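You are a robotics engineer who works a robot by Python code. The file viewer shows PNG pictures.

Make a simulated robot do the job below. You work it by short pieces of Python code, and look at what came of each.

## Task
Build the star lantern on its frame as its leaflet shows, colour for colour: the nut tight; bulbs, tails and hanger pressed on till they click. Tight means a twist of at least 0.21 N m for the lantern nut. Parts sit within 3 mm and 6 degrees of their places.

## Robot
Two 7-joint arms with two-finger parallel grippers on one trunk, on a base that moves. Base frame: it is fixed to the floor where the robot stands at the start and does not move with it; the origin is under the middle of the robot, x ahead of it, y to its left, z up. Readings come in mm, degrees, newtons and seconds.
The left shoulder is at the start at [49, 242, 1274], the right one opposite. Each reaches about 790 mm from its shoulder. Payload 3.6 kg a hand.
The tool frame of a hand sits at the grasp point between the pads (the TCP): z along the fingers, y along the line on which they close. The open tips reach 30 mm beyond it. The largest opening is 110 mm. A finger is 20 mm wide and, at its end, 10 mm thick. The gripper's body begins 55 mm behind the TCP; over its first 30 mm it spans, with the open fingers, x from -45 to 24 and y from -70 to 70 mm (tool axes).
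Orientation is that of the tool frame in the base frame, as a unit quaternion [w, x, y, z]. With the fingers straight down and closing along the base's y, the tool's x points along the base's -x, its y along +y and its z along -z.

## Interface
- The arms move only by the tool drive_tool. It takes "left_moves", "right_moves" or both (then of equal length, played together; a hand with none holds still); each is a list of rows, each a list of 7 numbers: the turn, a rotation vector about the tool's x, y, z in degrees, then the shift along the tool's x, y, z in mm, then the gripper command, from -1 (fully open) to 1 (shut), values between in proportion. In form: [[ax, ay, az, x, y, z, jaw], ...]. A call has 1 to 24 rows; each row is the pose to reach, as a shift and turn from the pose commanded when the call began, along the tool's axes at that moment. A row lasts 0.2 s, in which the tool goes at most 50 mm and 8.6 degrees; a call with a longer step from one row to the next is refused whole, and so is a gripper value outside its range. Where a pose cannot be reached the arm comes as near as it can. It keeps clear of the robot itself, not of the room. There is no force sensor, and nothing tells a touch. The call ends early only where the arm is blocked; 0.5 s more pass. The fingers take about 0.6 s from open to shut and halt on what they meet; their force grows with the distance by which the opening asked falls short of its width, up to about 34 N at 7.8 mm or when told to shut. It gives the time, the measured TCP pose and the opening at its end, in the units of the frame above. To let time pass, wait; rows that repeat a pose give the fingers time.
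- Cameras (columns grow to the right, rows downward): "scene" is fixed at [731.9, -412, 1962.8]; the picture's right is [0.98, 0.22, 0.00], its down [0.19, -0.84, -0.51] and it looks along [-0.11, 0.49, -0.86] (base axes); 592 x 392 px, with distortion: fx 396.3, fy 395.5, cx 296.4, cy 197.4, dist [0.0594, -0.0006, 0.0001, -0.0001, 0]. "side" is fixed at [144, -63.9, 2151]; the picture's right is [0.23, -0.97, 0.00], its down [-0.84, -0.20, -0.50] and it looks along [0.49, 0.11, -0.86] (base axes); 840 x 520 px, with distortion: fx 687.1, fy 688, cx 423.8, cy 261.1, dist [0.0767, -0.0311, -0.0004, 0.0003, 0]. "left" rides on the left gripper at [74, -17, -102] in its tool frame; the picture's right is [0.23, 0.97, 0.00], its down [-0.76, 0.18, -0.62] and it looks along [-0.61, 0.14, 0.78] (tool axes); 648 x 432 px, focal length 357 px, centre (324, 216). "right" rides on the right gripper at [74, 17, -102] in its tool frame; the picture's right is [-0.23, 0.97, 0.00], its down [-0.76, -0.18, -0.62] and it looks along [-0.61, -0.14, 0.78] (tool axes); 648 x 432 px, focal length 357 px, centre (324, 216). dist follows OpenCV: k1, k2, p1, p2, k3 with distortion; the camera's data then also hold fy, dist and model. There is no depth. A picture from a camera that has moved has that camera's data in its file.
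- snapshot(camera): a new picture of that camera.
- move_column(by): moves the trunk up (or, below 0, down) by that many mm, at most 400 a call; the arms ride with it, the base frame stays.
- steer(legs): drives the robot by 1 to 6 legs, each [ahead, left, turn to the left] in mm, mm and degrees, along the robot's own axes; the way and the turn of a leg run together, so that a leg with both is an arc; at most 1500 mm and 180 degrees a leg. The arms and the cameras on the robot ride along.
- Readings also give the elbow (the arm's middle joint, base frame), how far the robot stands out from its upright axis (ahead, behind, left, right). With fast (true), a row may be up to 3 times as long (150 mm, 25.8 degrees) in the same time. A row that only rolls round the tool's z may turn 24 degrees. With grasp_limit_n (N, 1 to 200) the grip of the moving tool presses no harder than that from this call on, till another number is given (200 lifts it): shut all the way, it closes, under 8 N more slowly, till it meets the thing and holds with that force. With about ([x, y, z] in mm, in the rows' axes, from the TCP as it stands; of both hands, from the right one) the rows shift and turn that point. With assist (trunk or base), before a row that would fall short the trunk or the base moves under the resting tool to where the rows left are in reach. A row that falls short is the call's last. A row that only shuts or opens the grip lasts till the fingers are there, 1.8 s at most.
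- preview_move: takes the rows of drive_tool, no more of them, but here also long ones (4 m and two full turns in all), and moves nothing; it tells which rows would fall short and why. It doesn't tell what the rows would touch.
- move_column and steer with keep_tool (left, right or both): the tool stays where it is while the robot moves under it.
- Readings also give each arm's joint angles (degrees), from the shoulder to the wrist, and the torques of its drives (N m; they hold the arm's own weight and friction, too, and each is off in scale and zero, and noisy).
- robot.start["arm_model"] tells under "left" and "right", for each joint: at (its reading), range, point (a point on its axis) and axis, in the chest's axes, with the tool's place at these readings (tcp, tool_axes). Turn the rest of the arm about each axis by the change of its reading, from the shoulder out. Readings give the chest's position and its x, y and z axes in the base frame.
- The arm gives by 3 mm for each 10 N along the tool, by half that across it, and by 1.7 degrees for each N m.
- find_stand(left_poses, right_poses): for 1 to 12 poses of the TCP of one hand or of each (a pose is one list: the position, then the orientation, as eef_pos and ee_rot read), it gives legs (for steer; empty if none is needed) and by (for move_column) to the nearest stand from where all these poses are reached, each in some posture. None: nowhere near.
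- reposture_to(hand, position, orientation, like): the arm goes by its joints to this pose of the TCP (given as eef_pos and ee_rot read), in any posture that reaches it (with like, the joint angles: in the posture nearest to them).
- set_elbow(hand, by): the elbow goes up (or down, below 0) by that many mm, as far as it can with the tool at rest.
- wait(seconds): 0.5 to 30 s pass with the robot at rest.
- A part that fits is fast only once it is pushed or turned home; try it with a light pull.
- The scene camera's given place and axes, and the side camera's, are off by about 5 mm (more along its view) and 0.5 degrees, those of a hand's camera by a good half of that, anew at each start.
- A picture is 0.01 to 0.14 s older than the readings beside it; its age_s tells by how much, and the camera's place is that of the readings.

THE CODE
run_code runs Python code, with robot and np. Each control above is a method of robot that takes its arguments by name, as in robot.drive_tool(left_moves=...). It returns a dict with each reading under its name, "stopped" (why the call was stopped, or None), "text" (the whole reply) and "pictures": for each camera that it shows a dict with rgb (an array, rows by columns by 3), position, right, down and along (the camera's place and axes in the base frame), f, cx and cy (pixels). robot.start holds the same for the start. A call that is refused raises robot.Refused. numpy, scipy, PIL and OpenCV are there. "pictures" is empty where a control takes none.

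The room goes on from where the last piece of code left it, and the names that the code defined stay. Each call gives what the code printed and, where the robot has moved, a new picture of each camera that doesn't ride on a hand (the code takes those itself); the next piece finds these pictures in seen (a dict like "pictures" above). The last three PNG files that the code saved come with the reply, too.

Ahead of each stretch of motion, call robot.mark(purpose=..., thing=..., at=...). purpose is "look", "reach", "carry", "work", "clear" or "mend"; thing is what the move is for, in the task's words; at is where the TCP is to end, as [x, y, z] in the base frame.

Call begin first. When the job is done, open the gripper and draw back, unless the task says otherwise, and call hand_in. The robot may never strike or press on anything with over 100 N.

Request:
begin()

```text
The code runs in /workdir/runs/start0.
t: 0.0
left_eef_pos: [240.7, 419.1, 1007.4]
left_ee_rot: [0.0, 0.002, 1.0, 0.0]
left_grip_width: 109.7
left_joint angles: [-36.5, 59.5, 37.3, 137.6, 113.7, -126.4, 70.6]
left_joint torques: [2.23, 6.52, 4.54, 2.29, -0.05, 0.13, -0.06]
left_elbow: [-27.3, 519.3, 1152.7]
right_eef_pos: [442.8, -205.4, 1004.1]
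right_ee_rot: [0.0, 0.0, 1.0, 0.0]
right_grip_width: 109.7
right_joint angles: [79.6, 45.7, -85.3, 107.3, -135.2, 105.7, -152.0]
right_joint torques: [14.29, 1.74, 8.37, 0.56, -0.16, -0.04, -0.19]
right_elbow: [283.9, -445.7, 1216.0]
trunk travel left (down, up): [-389.0, 374.0]
robot x, y, heading: [-0.1, -0.7, -0.2]
stands out: [498.0, 270.0, 595.0, 510.0]
chest position: [29.4, -1.3, 1275.4]
chest axes: [[0.9968, 0.0, -0.0802], [0.0, 1.0, -0.0001], [0.0802, 0.0001, 0.9968]]
at 0 s; pictures: scene, side
```

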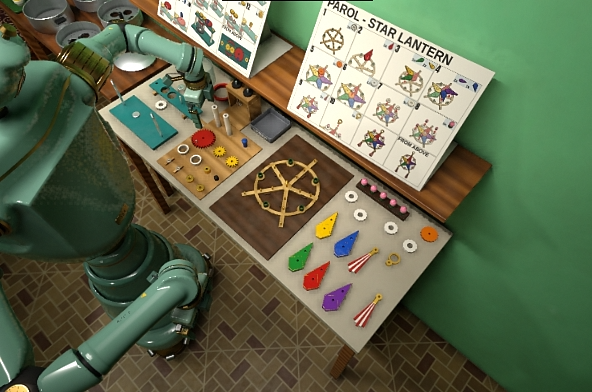

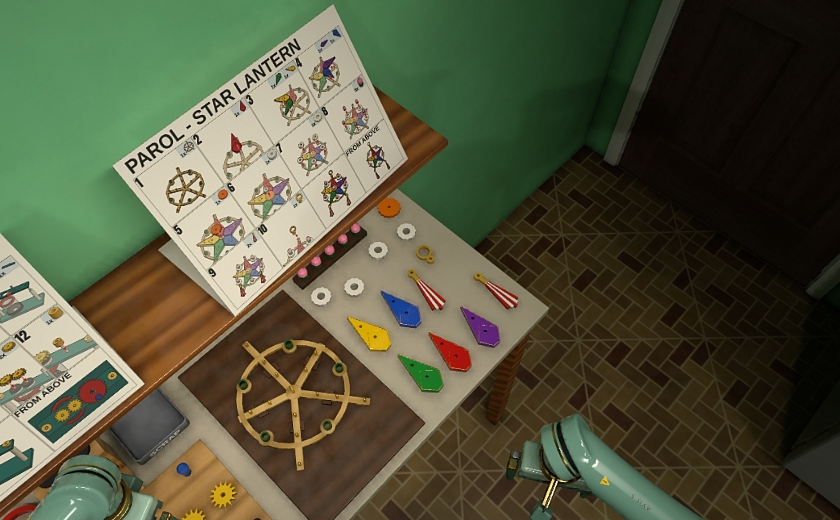

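```python
from PIL import Image
import cv2, json
print(robot.start.keys())
for k,v in robot.start.items():
    if k not in('pictures','text'): print(k,v)
P={}
for c in ['scene','side','left','right']:
    r=robot.snapshot(camera=c)
    p=r['pictures'][c]; P[c]=p
    print(c,{k:v for k,v in p.items() if k!='rgb'})
def save(name,img,s=1,crop=None):
    if crop is not None:
        x0,y0,x1,y1=crop; img=img[y0:y1,x0:x1]
    im=Image.fromarray(np.ascontiguousarray(img)); 
    if s!=1: im=im.resize((int(im.width*s),int(im.height*s)),Image.LANCZOS)
    im.save(name)
save('a.png',P['side']['rgb'],4,(100,0,420,330))
save('l.png',P['left']['rgb'],2)
save('r.png',P['right']['rgb'],2)
```

```text
dict_keys(['stopped', 'text', 't', 'left_eef_pos', 'left_ee_rot', 'left_grip_width', 'left_joint angles', 'left_joint torques', 'left_elbow', 'right_eef_pos', 'right_ee_rot', 'right_grip_width', 'right_joint angles', 'right_joint torques', 'right_elbow', 'trunk travel left (down, up)', 'robot x, y, heading', 'stands out', 'chest position', 'chest axes', 'pictures', 'arm_model'])
stopped None
t 0.0
left_eef_pos [240.7, 419.1, 1007.4]
left_ee_rot [0.0, 0.002, 1.0, 0.0]
left_grip_width 109.7
left_joint angles [-36.5, 59.5, 37.3, 137.6, 113.7, -126.4, 70.6]
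left_joint torques [2.23, 6.52, 4.54, 2.29, -0.05, 0.13, -0.06]
left_elbow [-27.3, 519.3, 1152.7]
right_eef_pos [442.8, -205.4, 1004.1]
right_ee_rot [0.0, 0.0, 1.0, 0.0]
right_grip_width 109.7
right_joint angles [79.6, 45.7, -85.3, 107.3, -135.2, 105.7, -152.0]
right_joint torques [14.29, 1.74, 8.37, 0.56, -0.16, -0.04, -0.19]
right_elbow [283.9, -445.7, 1216.0]
trunk travel left (down, up) [-389.0, 374.0]
robot x, y, heading [-0.1, -0.7, -0.2]
stands out [498.0, 270.0, 595.0, 510.0]
chest position [29.4, -1.3, 1275.4]
chest axes [[0.9968, 0.0, -0.0802], [0.0, 1.0, -0.0001], [0.0802, 0.0001, 0.9968]]
arm_model {'left': {'at': [-36.51, 59.54, 37.35, 137.64, 113.65, -126.42, 70.64], 'range': [[-66.0, 170.0], [-23.0, 147.0], [-147.0, 147.0], [2.0, 144.0], [-164.0, 164.0], [-164.0, 164.0], [-172.0, 172.0]], 'point': [[19.6, 173.6, 0.2], [19.6, 241.6, 0.3], [-8.7, 322.3, -37.9], [-46.8, 519.5, -128.4], [47.3, 503.5, -113.0], [216.3, 419.3, -61.0], [220.7, 419.3, -115.8]], 'axis': [[0.0, -1.0, -0.0001], [0.8039, 0.0001, -0.5947], [0.3015, -0.862, 0.4075], [0.0802, -0.4029, -0.9117], [-0.863, 0.4297, -0.2658], [-0.8552, -0.2861, 0.4322], [-0.0811, -0.0001, 0.9967]], 'slides': [False, False, False, False, False, False, False], 'tcp': [231.7, 419.4, -250.4], 'tool_axes': [[-0.9967, 0.0013, -0.0811], [0.0012, 1.0, 0.0002], [0.0811, 0.0001, -0.9967]]}, 'right': {'at': [79.59, 45.7, -85.34, 107.29, -135.21, 105.67, -151.98], 'range': [[-66.0, 170.0], [-23.0, 147.0], [-147.0, 147.0], [2.0, 144.0], [-164.0, 164.0], [-164.0, 164.0], [-172.0, 172.0]], 'point': [[19.6, -173.8, 0.2], [19.6, -241.8, 0.2], [83.9, -308.8, -11.6], [254.8, -444.8, -40.5], [324.3, -377.8, -45.3], [418.3, -206.0, -47.1], [422.7, -206.0, -101.9]], 'axis': [[0.0, -1.0, -0.0001], [-0.1804, 0.0001, -0.9836], [0.687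, -0.7156, -0.1261], [0.1227, -0.0568, 0.9908], [0.4797, 0.8774, -0.0091], [-0.3655, 0.7644, -0.5311], [0.0803, 0.0001, -0.9968]], 'slides': [False, False, False, False, False, False, False], 'tcp': [433.5, -206.0, -236.5], 'tool_axes': [[-0.9968, -0.0002, -0.0803], [-0.0002, 1.0, 0.0001], [0.0803, 0.0001, -0.9968]]}}
scene {'position': array([ 731.9, -412. , 1962.8]), 'right': array([0.9759, 0.218 , 0.    ]), 'down': array([ 0.1881, -0.8419, -0.5057]), 'along': array([-0.1103,  0.4935, -0.8627]), 'f': 396.3, 'cx': 296.4, 'cy': 197.4, 'fy': 395.5, 'dist': array([ 0.0594, -0.0006,  0.0001, -0.0001,  0.    ]), 'model': 'radial', 'age_s': 0.035}
side {'position': array([ 144. ,  -63.9, 2151. ]), 'right': array([ 0.2283, -0.9736,  0.    ]), 'down': array([-0.8418, -0.1974, -0.5025]), 'along': array([ 0.4892,  0.1147, -0.8646]), 'f': 687.1, 'cx': 423.8, 'cy': 261.1, 'fy': 688.0, 'dist': array([ 0.0767, -0.0311, -0.0004,  0.0003,  0.    ]), 'model': 'radial', 'age_s': 0.047}
left {'position': array([ 165.3,  402.4, 1108.2]), 'right': array([-2.265e-01,  9.740e-01, -2.000e-04]), 'down': array([0.7613, 0.1772, 0.6237]), 'along': array([ 0.6075,  0.1411, -0.7816]), 'f': 357.4, 'cx': 324.0, 'cy': 216.0, 'age_s': 0.036}
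right {'position': array([ 369.5, -188.4, 1106.5]), 'right': array([ 2.278e-01,  9.737e-01, -4.000e-04]), 'down': array([ 0.7622, -0.1781,  0.6223]), 'along': array([ 0.6059, -0.1421, -0.7828]), 'f': 357.4, 'cx': 324.0, 'cy': 216.0, 'age_s': 0.019}
at 0 s; pictures: a.png, l.png, r.png
```

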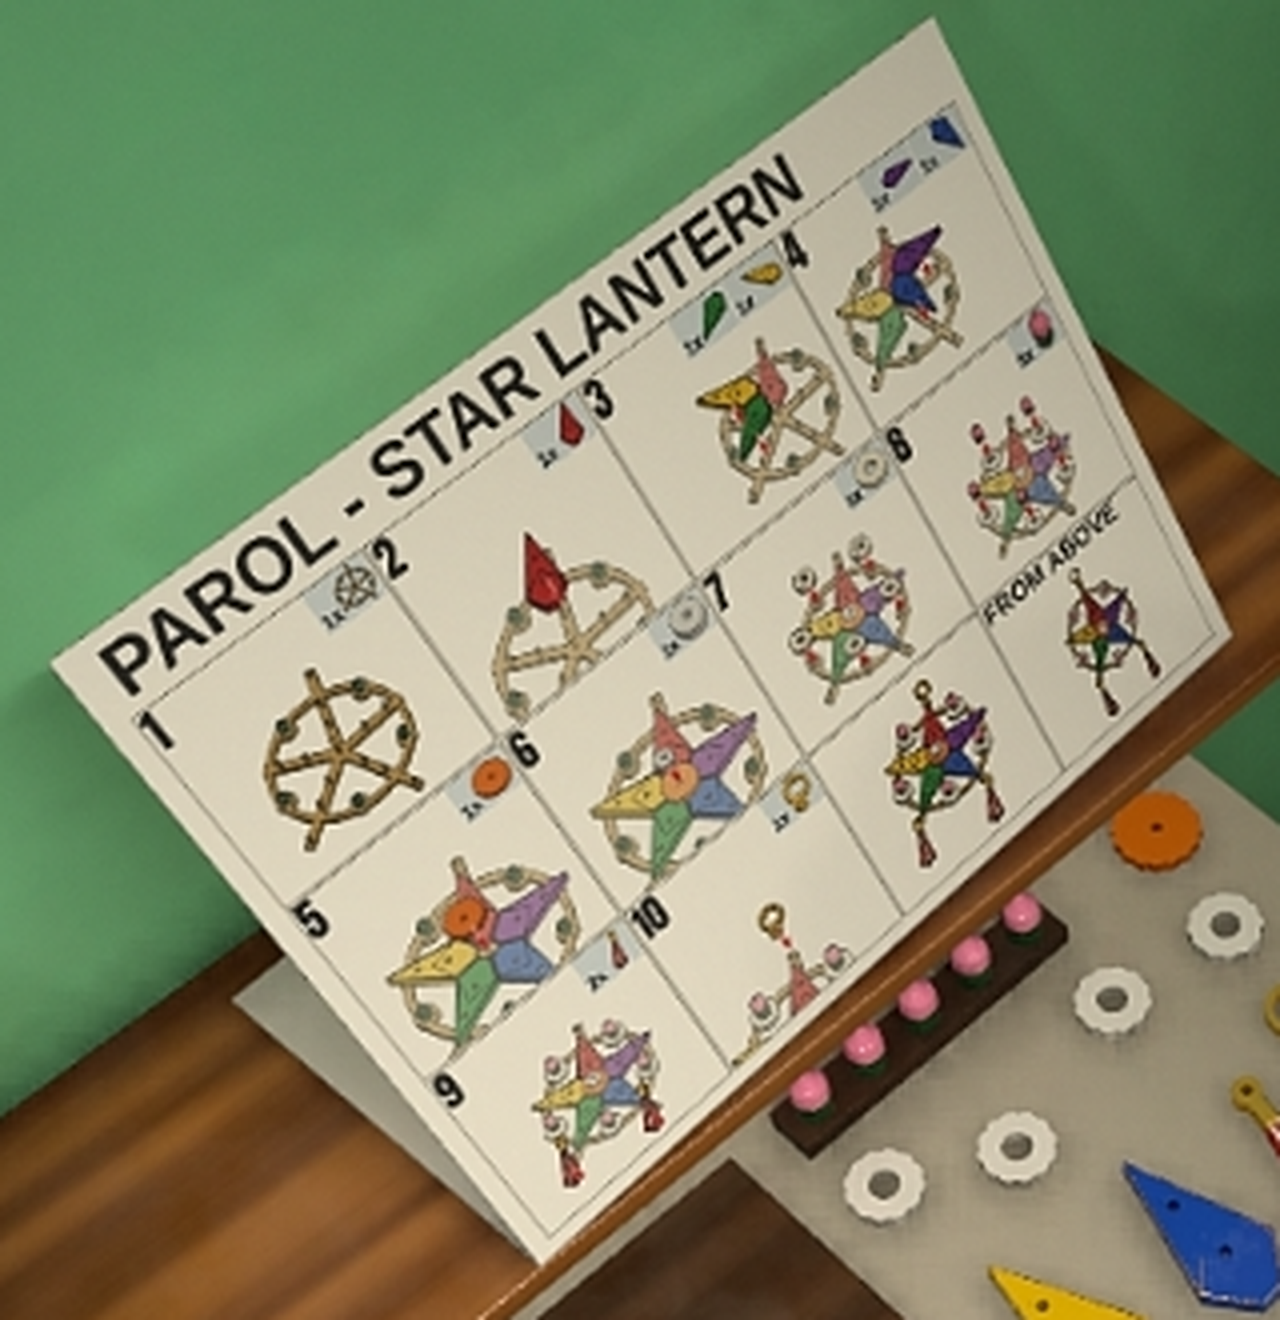

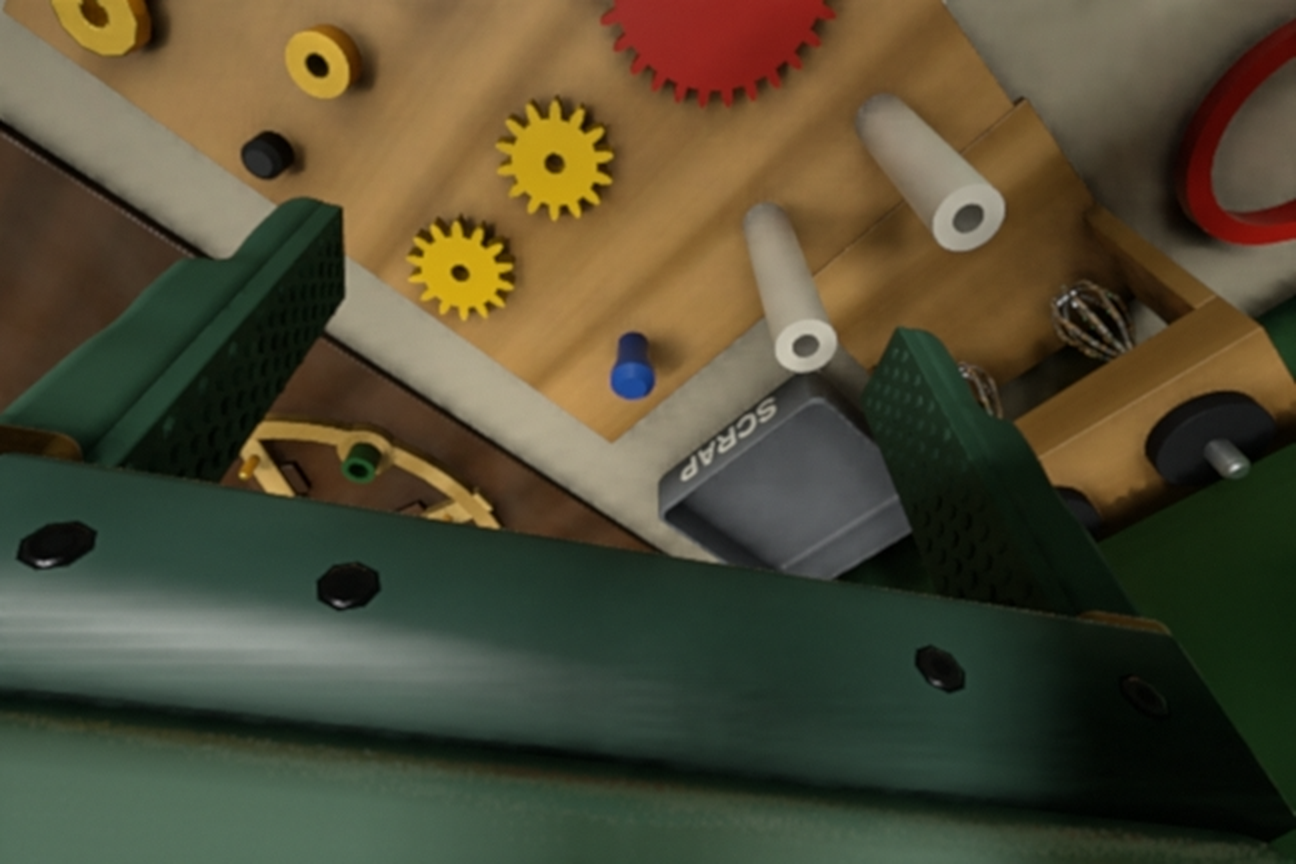

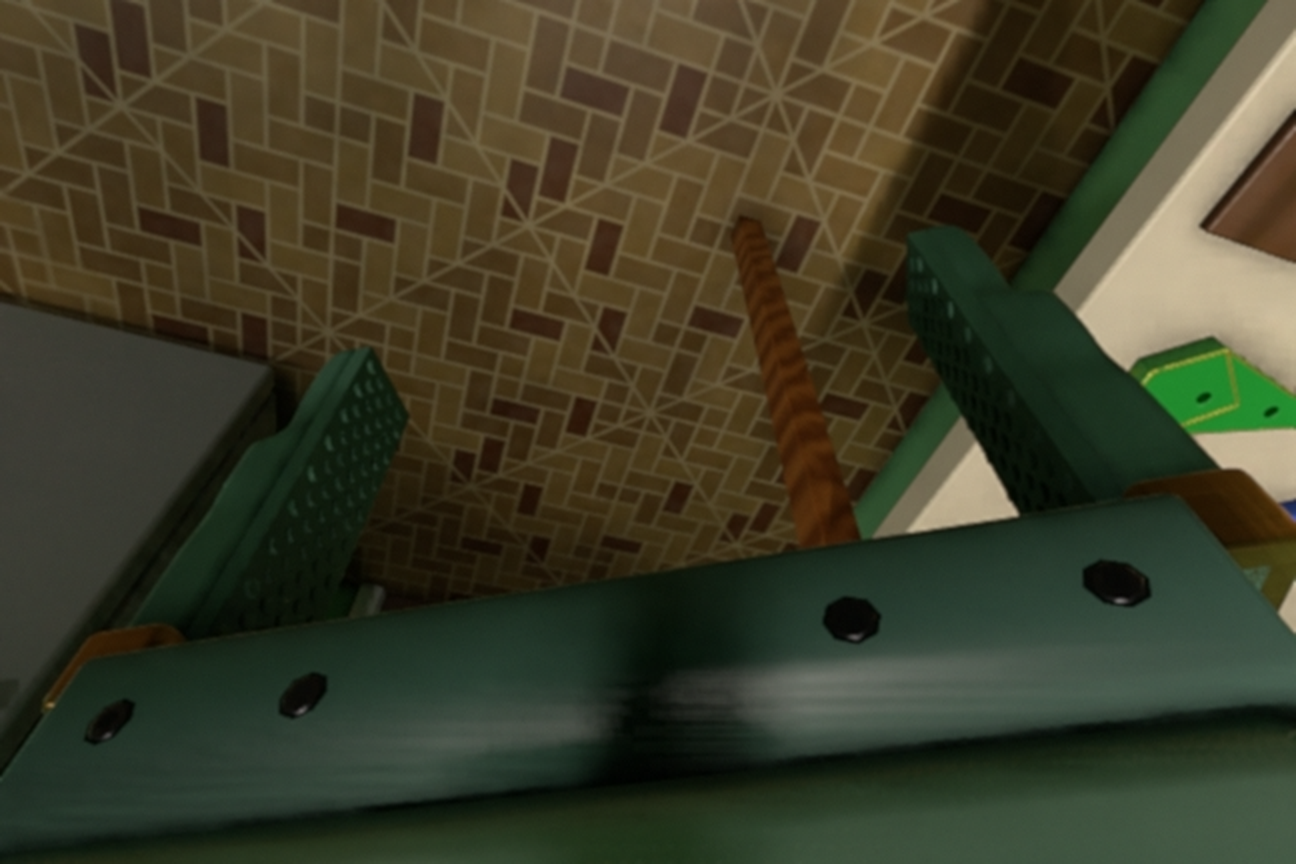

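```python
def Kd(p):
    K=np.array([[p['f'],0,p['cx']],[0,p.get('fy',p['f']),p['cy']],[0,0,1.]])
    return K,np.array(p.get('dist',np.zeros(5)),float)
def Rm(p):
    R=np.array([p['right'],p['down'],p['along']],float)
    u,s,vt=np.linalg.svd(R); return u@vt
def proj(p,X):
    X=np.atleast_2d(np.array(X,float)); K,d=Kd(p); R=Rm(p)
    Y=(X-np.array(p['position']))@R.T
    x=Y[:,0]/Y[:,2]; y=Y[:,1]/Y[:,2]; r2=x*x+y*y
    k=1+d[0]*r2+d[1]*r2**2+d[4]*r2**3
    xd=x*k+2*d[2]*x*y+d[3]*(r2+2*x*x); yd=y*k+d[2]*(r2+2*y*y)+2*d[3]*x*y
    return np.stack([K[0,0]*xd+K[0,2],K[1,1]*yd+K[1,2]],1)
def ray(p,uv):
    K,d=Kd(p); uv=np.array(uv,float).reshape(-1,1,2)
    n=cv2.undistortPoints(uv,K,d).reshape(-1,2)
    v=np.c_[n,np.ones(len(n))]@Rm(p)
    return v/np.linalg.norm(v,axis=1,keepdims=True)
def onz(p,uv,z):
    v=ray(p,uv); o=np.array(p['position'],float)
    return o+v*((z-o[2])/v[:,2:3])
def tri(obs):
    A=np.zeros((3,3));b=np.zeros(3)
    for p,uv in obs:
        v=ray(p,uv)[0];M=np.eye(3)-np.outer(v,v);A+=M;b+=M@np.array(p['position'])
    X=np.linalg.solve(A,b)
    return X,[np.round(proj(p,X)[0]-np.array(uv),2) for p,uv in obs]
def warp(img,src,W,H):
    M=cv2.getPerspectiveTransform(np.float32(src),np.float32([[0,0],[W,0],[W,H],[0,H]]))
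    return cv2.warpPerspective(img,M,(W,H),flags=cv2.INTER_LANCZOS4)
save('a.png',warp(P['side']['rgb'],[[113,166],[333.5,4],[408,159],[235,316]],1500,1150))
save('b.png',warp(P['scene']['rgb'],[[332,-8],[495,72],[419,191],[287,108]],1500,1150))
save('c.png',P['side']['rgb'],4,(170,180,560,520))
```

```text
at 0 s; pictures: a.png, b.png, c.png
```

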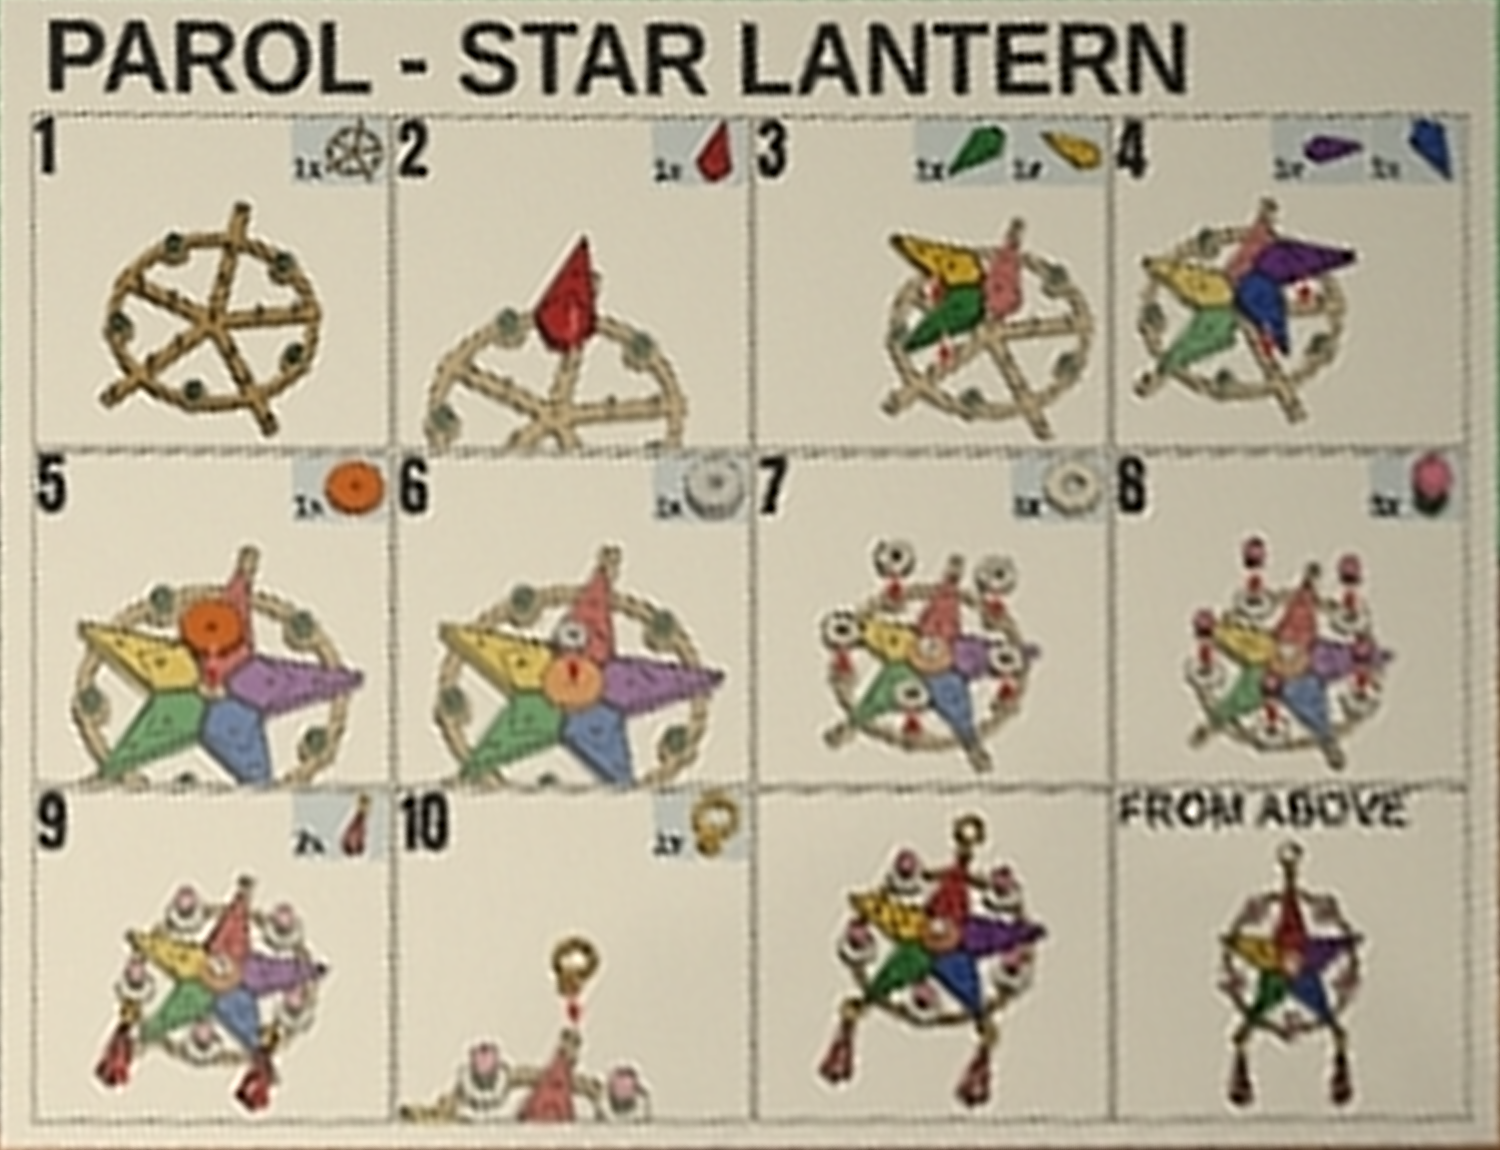

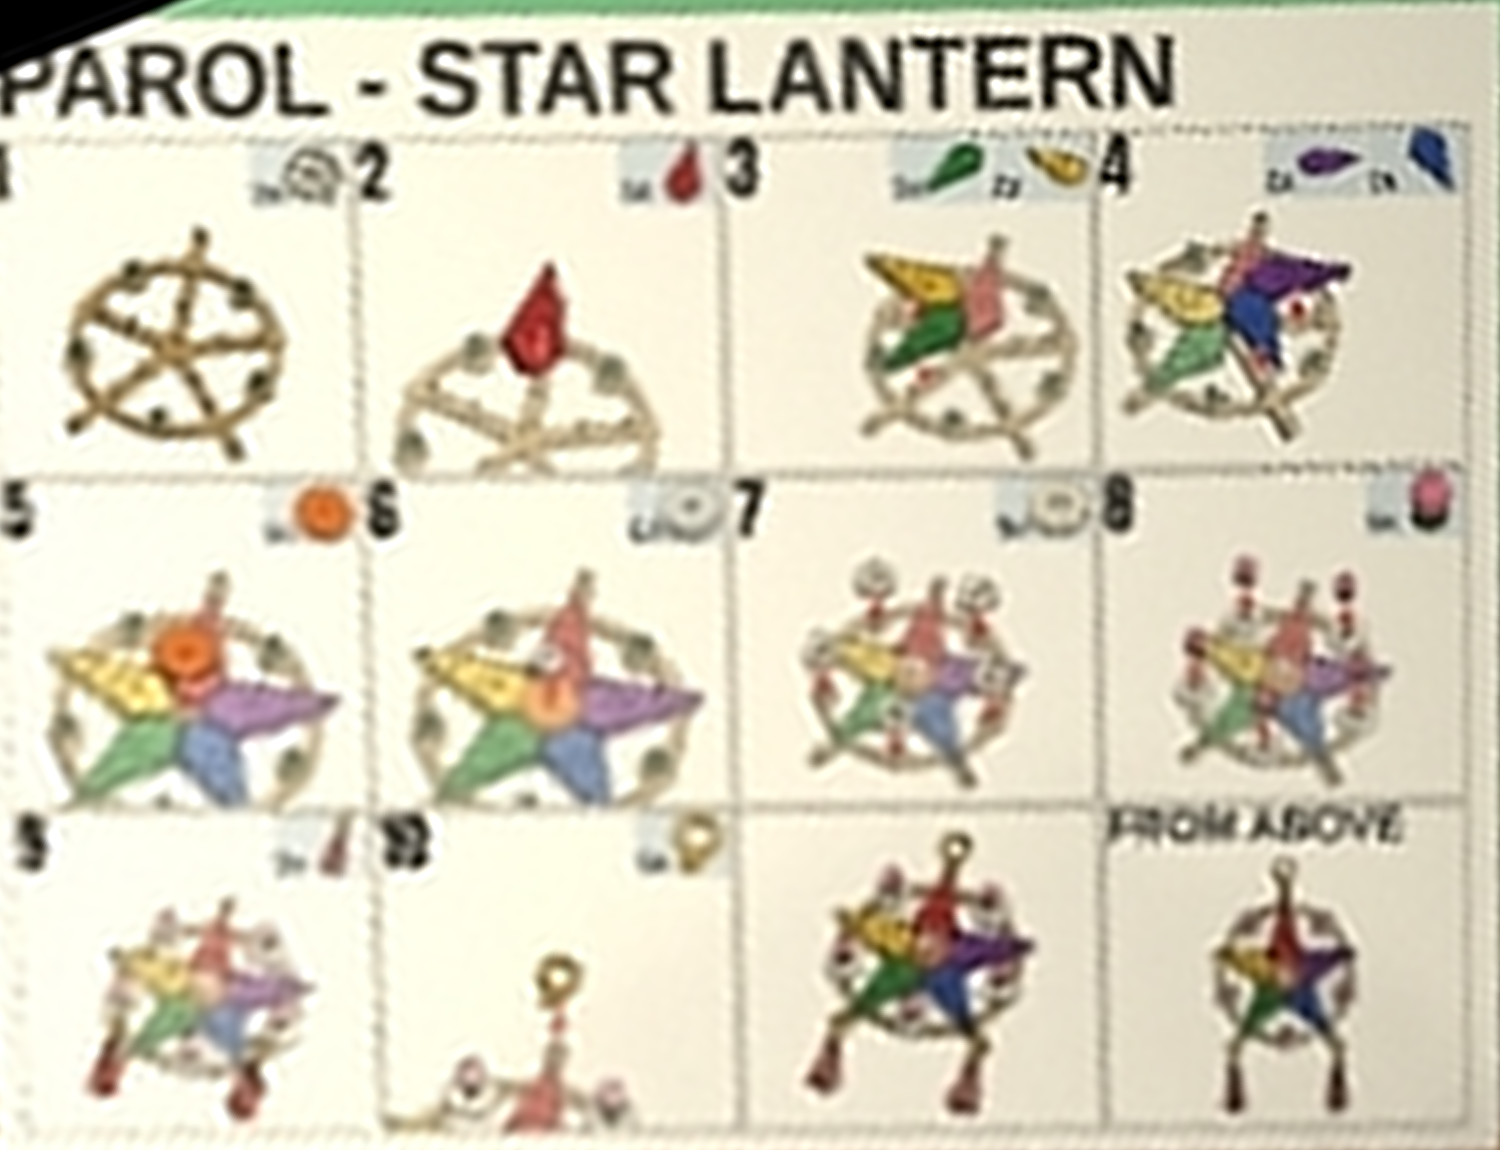

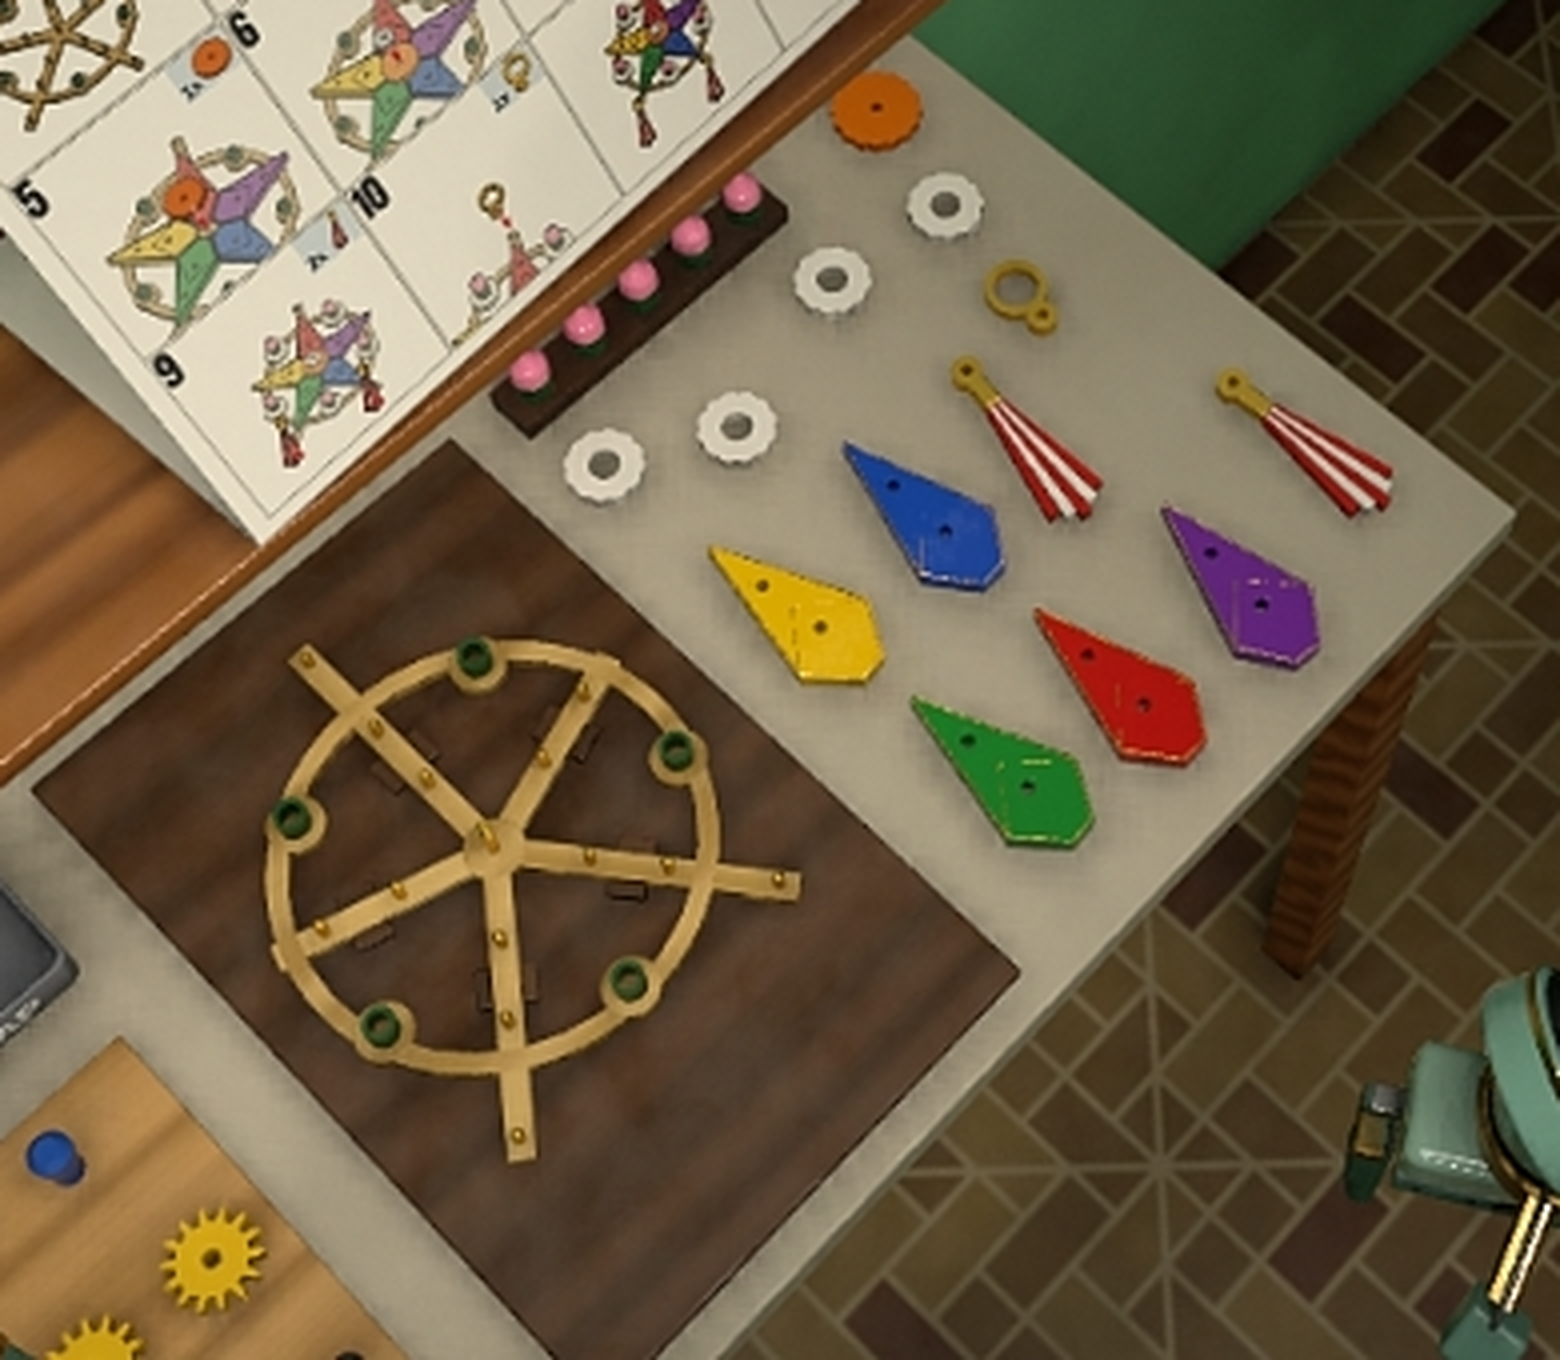

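```python
save('a.png',P['scene']['rgb'],7,(90,40,300,220))
save('b.png',P['scene']['rgb'],6,(200,120,470,360))
save('c.png',P['side']['rgb'],4,(0,230,300,520))
```

```text
at 0 s; pictures: a.png, b.png, c.png
```

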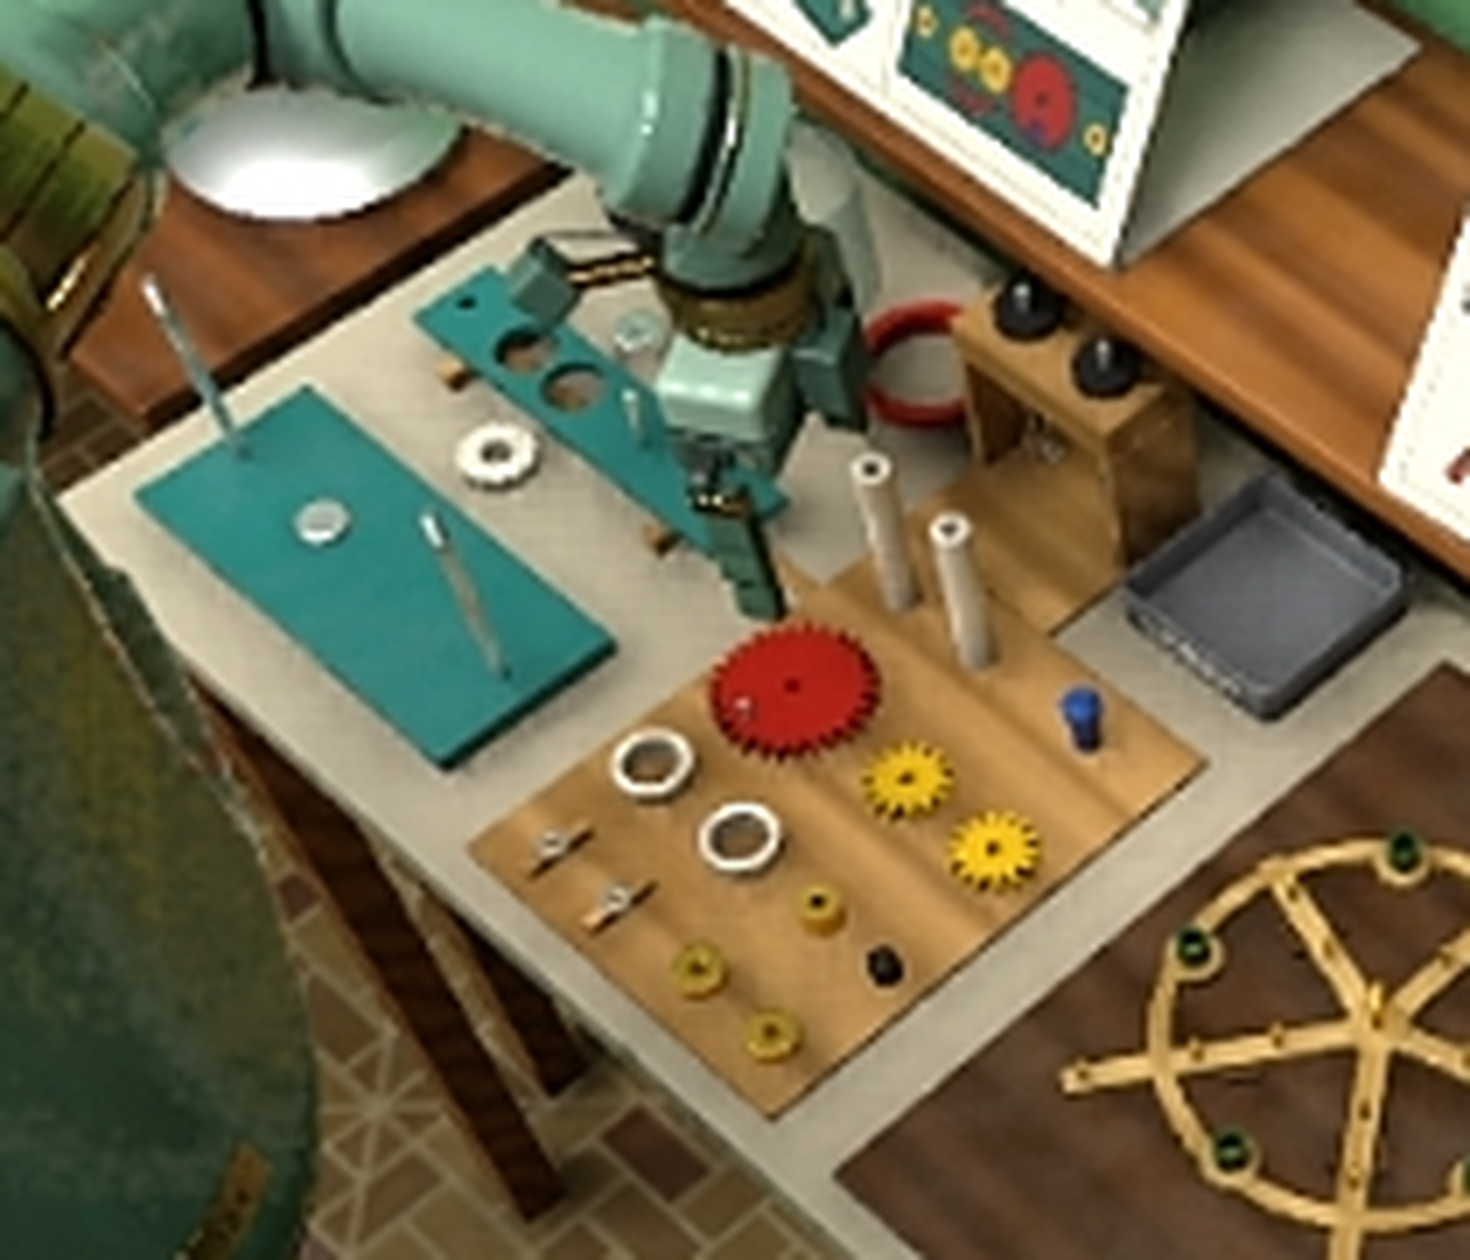

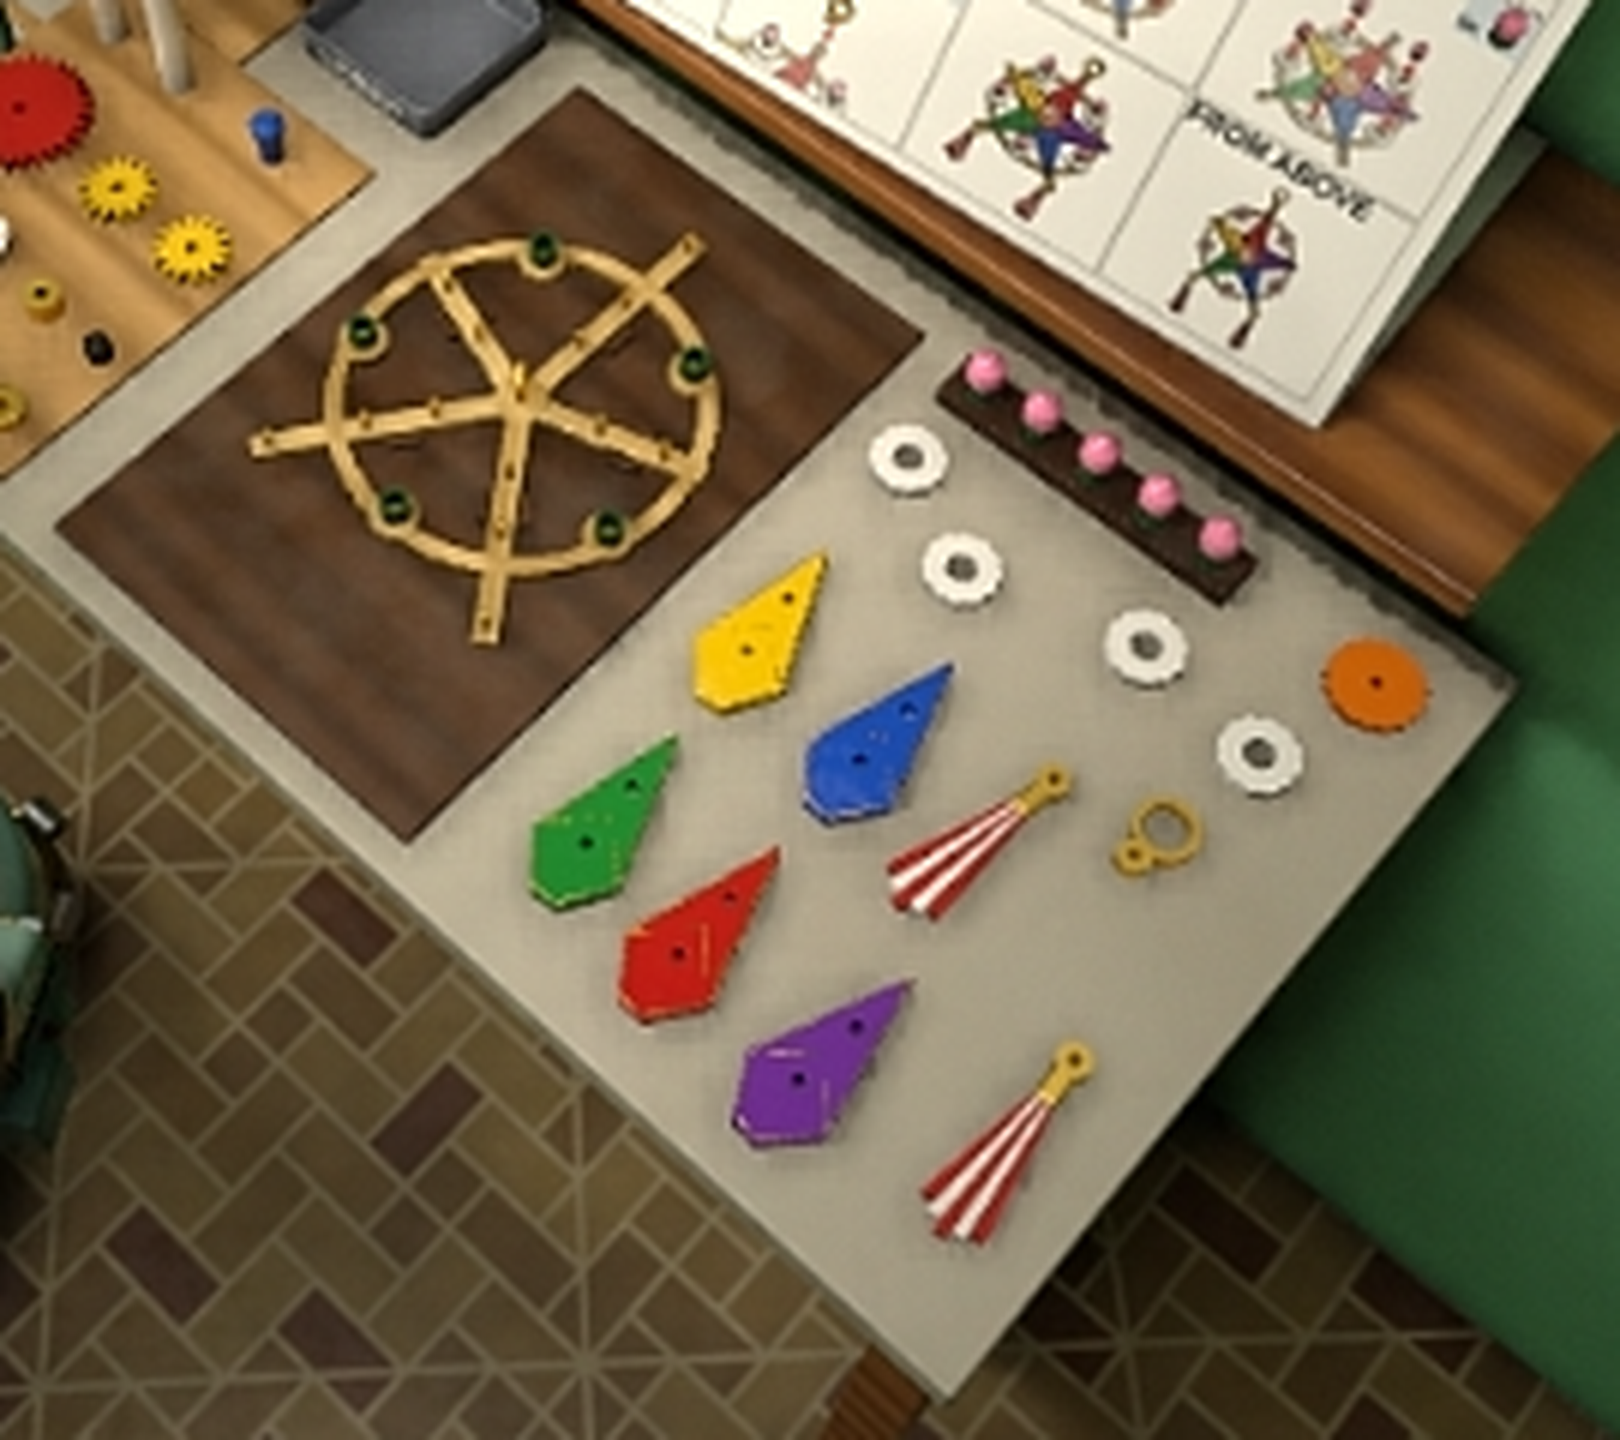

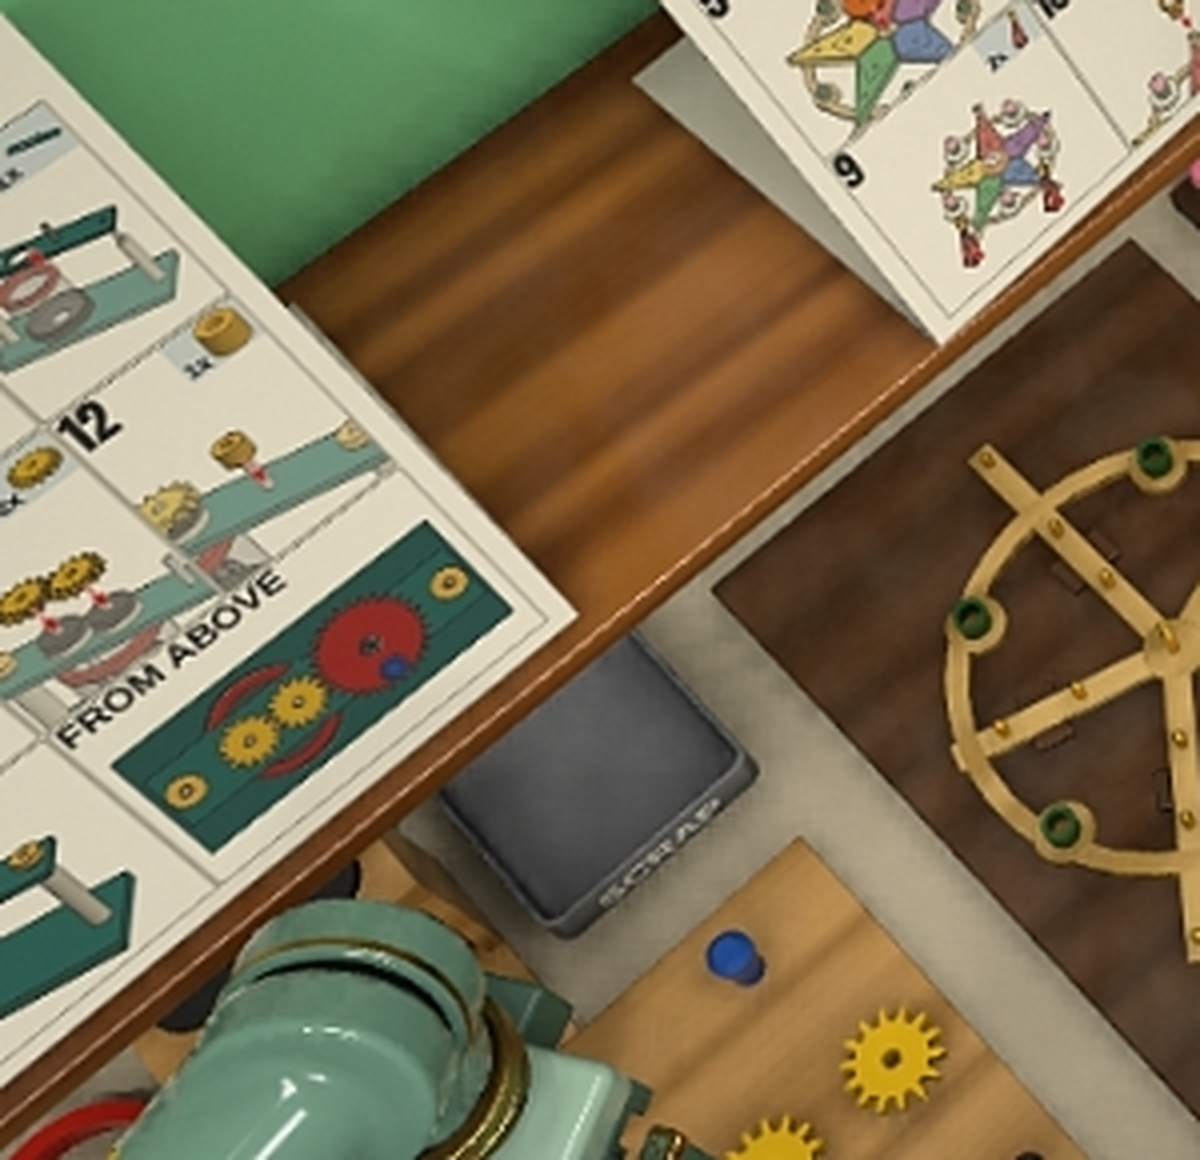

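```python
def cp(x,y,x0,y0,s): return [x0+(x+0.5)/s-0.5,y0+(y+0.5)/s-0.5]
S=lambda x,y:cp(x,y,170,180,4); C=lambda x,y:cp(x,y,200,120,6)
pts={'orange':((876,107),(1376,682)),'w1':((604,464),(908,456)),'w2':((736,426),(961,567)),'w3':((832,279),(1146,646)),'w4':((944,203),(1259,752)),
'hang_e':((1041,316),(1132,854)),'t1':((967,371),(1053,778)),'t2':((1233,382),(1074,1058)),
'y1':((821,627),(746,650)),'y2':((762,586),(788,597)),'b1':((945,531),(859,759)),'b2':((893,485),(908,709)),
'g1':((1028,786),(586,843)),'g2':((968,740),(631,785)),'r1':((1144,705),(678,954)),'r2':((1088,655),(730,896)),'p1':((1262,603),(798,1079)),'p2':((1211,552),(856,1026)),
'board1':((1020,970),(409,842)),'board2':((451,438),(925,335)),'board3':((32,790),(578,87)),'tablecorner':((1513,514),(947,1397)),
'bulb1':((530,371),(985,371)),'bulb5':((741,191),(1220,537)),
'pinT':((307,660),(689,246)),'pinR':((778,879),(486,623)),'pinL':((518,1136),(268,440)),
's1':((476,657),(694,364)),'s2':((677,749),(609,528)),'s3':((629,980),(395,507)),'s4':((380,1026),(364,331)),'s5':((293,817),(543,250))}
T={}
for k,(a,b) in pts.items():
    X,e=tri([(P['side'],S(*a)),(P['scene'],C(*b))]);T[k]=X;print(k,X.round(1),e)
```

```text
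orange [1034.4  227.   792.3] [array([1.74, 2.71]), array([ 1.73, -1.67])]
w1 [767.4 311.8 794.6] [array([2.05, 2.91]), array([ 1.59, -1.66])]
w2 [807.1 247.5 793.9] [array([2.11, 2.94]), array([ 1.68, -1.74])]
w3 [911.8 220.7 793.8] [array([1.92, 2.79]), array([ 1.68, -1.7 ])]
w4 [975.7 170.2 795.6] [array([1.88, 2.74]), array([ 1.74, -1.73])]
hang_e [916.2  98.5 793.3] [array([1.87, 2.53]), array([ 1.62, -1.65])]
t1 [871.1 131.1 794.5] [array([1.84, 2.49]), array([ 1.54, -1.57])]
t2 [898.1 -16.3 795.9] [array([1.88, 2.3 ]), array([ 1.54, -1.62])]
y1 [699.7 168.9 797.1] [array([2.21, 2.84]), array([ 1.62, -1.69])]
y2 [716.2 206.6 795.5] [array([2.12, 2.8 ]), array([ 1.58, -1.64])]
b1 [769.7 118.2 797.7] [array([2.08, 2.67]), array([ 1.6 , -1.67])]
b2 [790.7 153.1 796.9] [array([2.01, 2.65]), array([ 1.58, -1.63])]
g1 [638.7  41.1 796.5] [array([2.37, 2.75]), array([ 1.66, -1.73])]
g2 [655.   77.  798.8] [array([2.34, 2.79]), array([ 1.66, -1.73])]
r1 [696.8  -7.6 796.4] [array([2.12, 2.41]), array([ 1.52, -1.6 ])]
r2 [716.7  27.2 798.9] [array([1.98, 2.33]), array([ 1.45, -1.52])]
p1 [767.  -57.6 799.4] [array([2.19, 2.45]), array([ 1.62, -1.74])]
p2 [790.6 -25.  798.6] [array([2.08, 2.42]), array([ 1.58, -1.68])]
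board1 [547.   24.2 787.9] [array([2.3, 2.6]), array([ 1.54, -1.58])]
board2 [765.1 400.  790.2] [array([2.18, 3.17]), array([ 1.67, -1.76])]
board3 [523.1 541.9 787. ] [array([2.55, 3.53]), array([ 1.59, -1.76])]
tablecorner [ 860.2 -182.5  781.1] [array([2.31, 2.35]), array([ 1.7 , -1.97])]
bulb1 [801.1 361.6 820.5] [array([2.02, 2.99]), array([ 1.62, -1.69])]
bulb5 [940.2 280.8 822.4] [array([1.89, 2.91]), array([ 1.73, -1.73])]
pinT [617.5 425.4 801.7] [array([2.47, 3.44]), array([ 1.69, -1.82])]
pinR [558.8 151.8 803. ] [array([2.64, 3.22]), array([ 1.78, -1.84])]
pinL [409.2 239.2 800.7] [array([2.7 , 3.38]), array([ 1.7 , -1.71])]
s1 [637.1 338.4 808.1] [array([2.31, 3.16]), array([ 1.63, -1.72])]
s2 [612.1 221.  808.4] [array([2.35, 3.03]), array([ 1.64, -1.71])]
s3 [492.2 209.3 806. ] [array([2.52, 3.15]), array([ 1.65, -1.69])]
s4 [443.7 321.2 804.1] [array([2.53, 3.29]), array([ 1.6 , -1.66])]
s5 [533.4 399.8 806.6] [array([2.55, 3.44]), array([ 1.66, -1.77])]
at 0 s; pictures: none, as the robot has not moved
```

```python
U=np.array([np.cos(np.radians(-30)),np.sin(np.radians(-30)),0]);V=np.array([0.5,np.sqrt(3)/2,0]);Z=np.array([0,0,1.])
def uv2w(u,v,z=0): return u*U+v*V+z*Z
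def w2uv(X): X=np.array(X,float); return np.stack([X@U,X@V,X@Z],-1)
def ortho(p,u0,u1,v0,v1,z,s,grid=50):
    us=np.arange(u0,u1,1/s);vs=np.arange(v1,v0,-1/s)
    uu,vv=np.meshgrid(us,vs)
    X=uu[...,None]*U+vv[...,None]*V+z*Z
    q=proj(p,X.reshape(-1,3)).reshape(uu.shape+(2,)).astype(np.float32)
    im=cv2.remap(p['rgb'],q[...,0],q[...,1],cv2.INTER_CUBIC)
    if grid:
        for u in np.arange(np.ceil(u0/grid)*grid,u1,grid):
            x=int(round((u-u0)*s));cv2.line(im,(x,0),(x,10),(0,255,255),1);cv2.putText(im,str(int(u)),(x+2,22),0,0.45,(0,255,255),1)
            for v in np.arange(np.ceil(v0/grid)*grid,v1,grid):
                y=int(round((v1-v)*s));cv2.drawMarker(im,(x,y),(0,255,255),cv2.MARKER_CROSS,5,1)
        for v in np.arange(np.ceil(v0/grid)*grid,v1,grid):
            y=int(round((v1-v)*s));cv2.line(im,(0,y),(10,y),(0,255,255),1);cv2.putText(im,str(int(v)),(12,y+4),0,0.45,(0,255,255),1)
    return im
save('a.png',ortho(P['side'],140,860,250,800,793,2.2))
save('b.png',ortho(P['scene'],-480,200,230,800,790,2.2))
for k in T: print(k,w2uv(T[k]).round(1))
# leaflet corners and shelf
for n,a,b in [('leaf_bl',(235,316),(287,108)),('leaf_br',(408,159),(419,191)),('leaf_tr',(333.5,4),(495,72))]:
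    X,e=tri([(P['side'],a),(P['scene'],b)]);print(n,w2uv(X).round(1),e)
X,e=tri([(P['side'],(447,143)),(P['scene'],C(1470,610))]);print('shelf',w2uv(X).round(1),e)
```

```text
orange [782.3 713.7 792.3]
w1 [508.7 653.7 794.6]
w2 [575.2 617.9 793.9]
w3 [679.3 647.1 793.8]
w4 [759.9 635.3 795.6]
hang_e [744.2 543.4 793.3]
t1 [688.9 549.1 794.5]
t2 [786.  435.  795.9]
y1 [521.5 496.1 797.1]
y2 [517.  537.  795.5]
b1 [607.5 487.3 797.7]
b2 [608.2 527.9 796.9]
g1 [532.6 354.9 796.5]
g2 [528.8 394.2 798.8]
r1 [607.2 341.8 796.4]
r2 [607.1 381.9 798.9]
p1 [693.  333.6 799.4]
p2 [697.2 373.7 798.6]
board1 [461.7 294.4 787.9]
board2 [462.6 729.  790.2]
board3 [182.1 730.8 787. ]
tablecorner [836.2 272.1 781.1]
bulb1 [512.9 713.7 820.5]
bulb5 [673.8 713.2 822.4]
pinT [322.1 677.1 801.7]
pinR [408.1 410.9 803. ]
pinL [234.8 411.8 800.7]
s1 [382.6 611.6 808.1]
s2 [419.6 497.4 808.4]
s3 [321.6 427.3 806. ]
s4 [223.7 500.  804.1]
s5 [262.1 612.9 806.6]
leaf_bl [ 299.8  563.9 1141.4] [array([2.04, 2.99]), array([ 1.41, -1.59])]
leaf_br [ 720.2  582.  1143.6] [array([1.5 , 2.61]), array([ 1.68, -1.64])]
leaf_tr [ 712.1  730.2 1406.1] [array([1.35, 3.71]), array([ 2.44, -2.42])]
shelf [ 808.3  564.  1126.4] [array([1.49, 2.59]), array([ 1.8 , -1.68])]
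at 0 s; pictures: a.png, b.png
```

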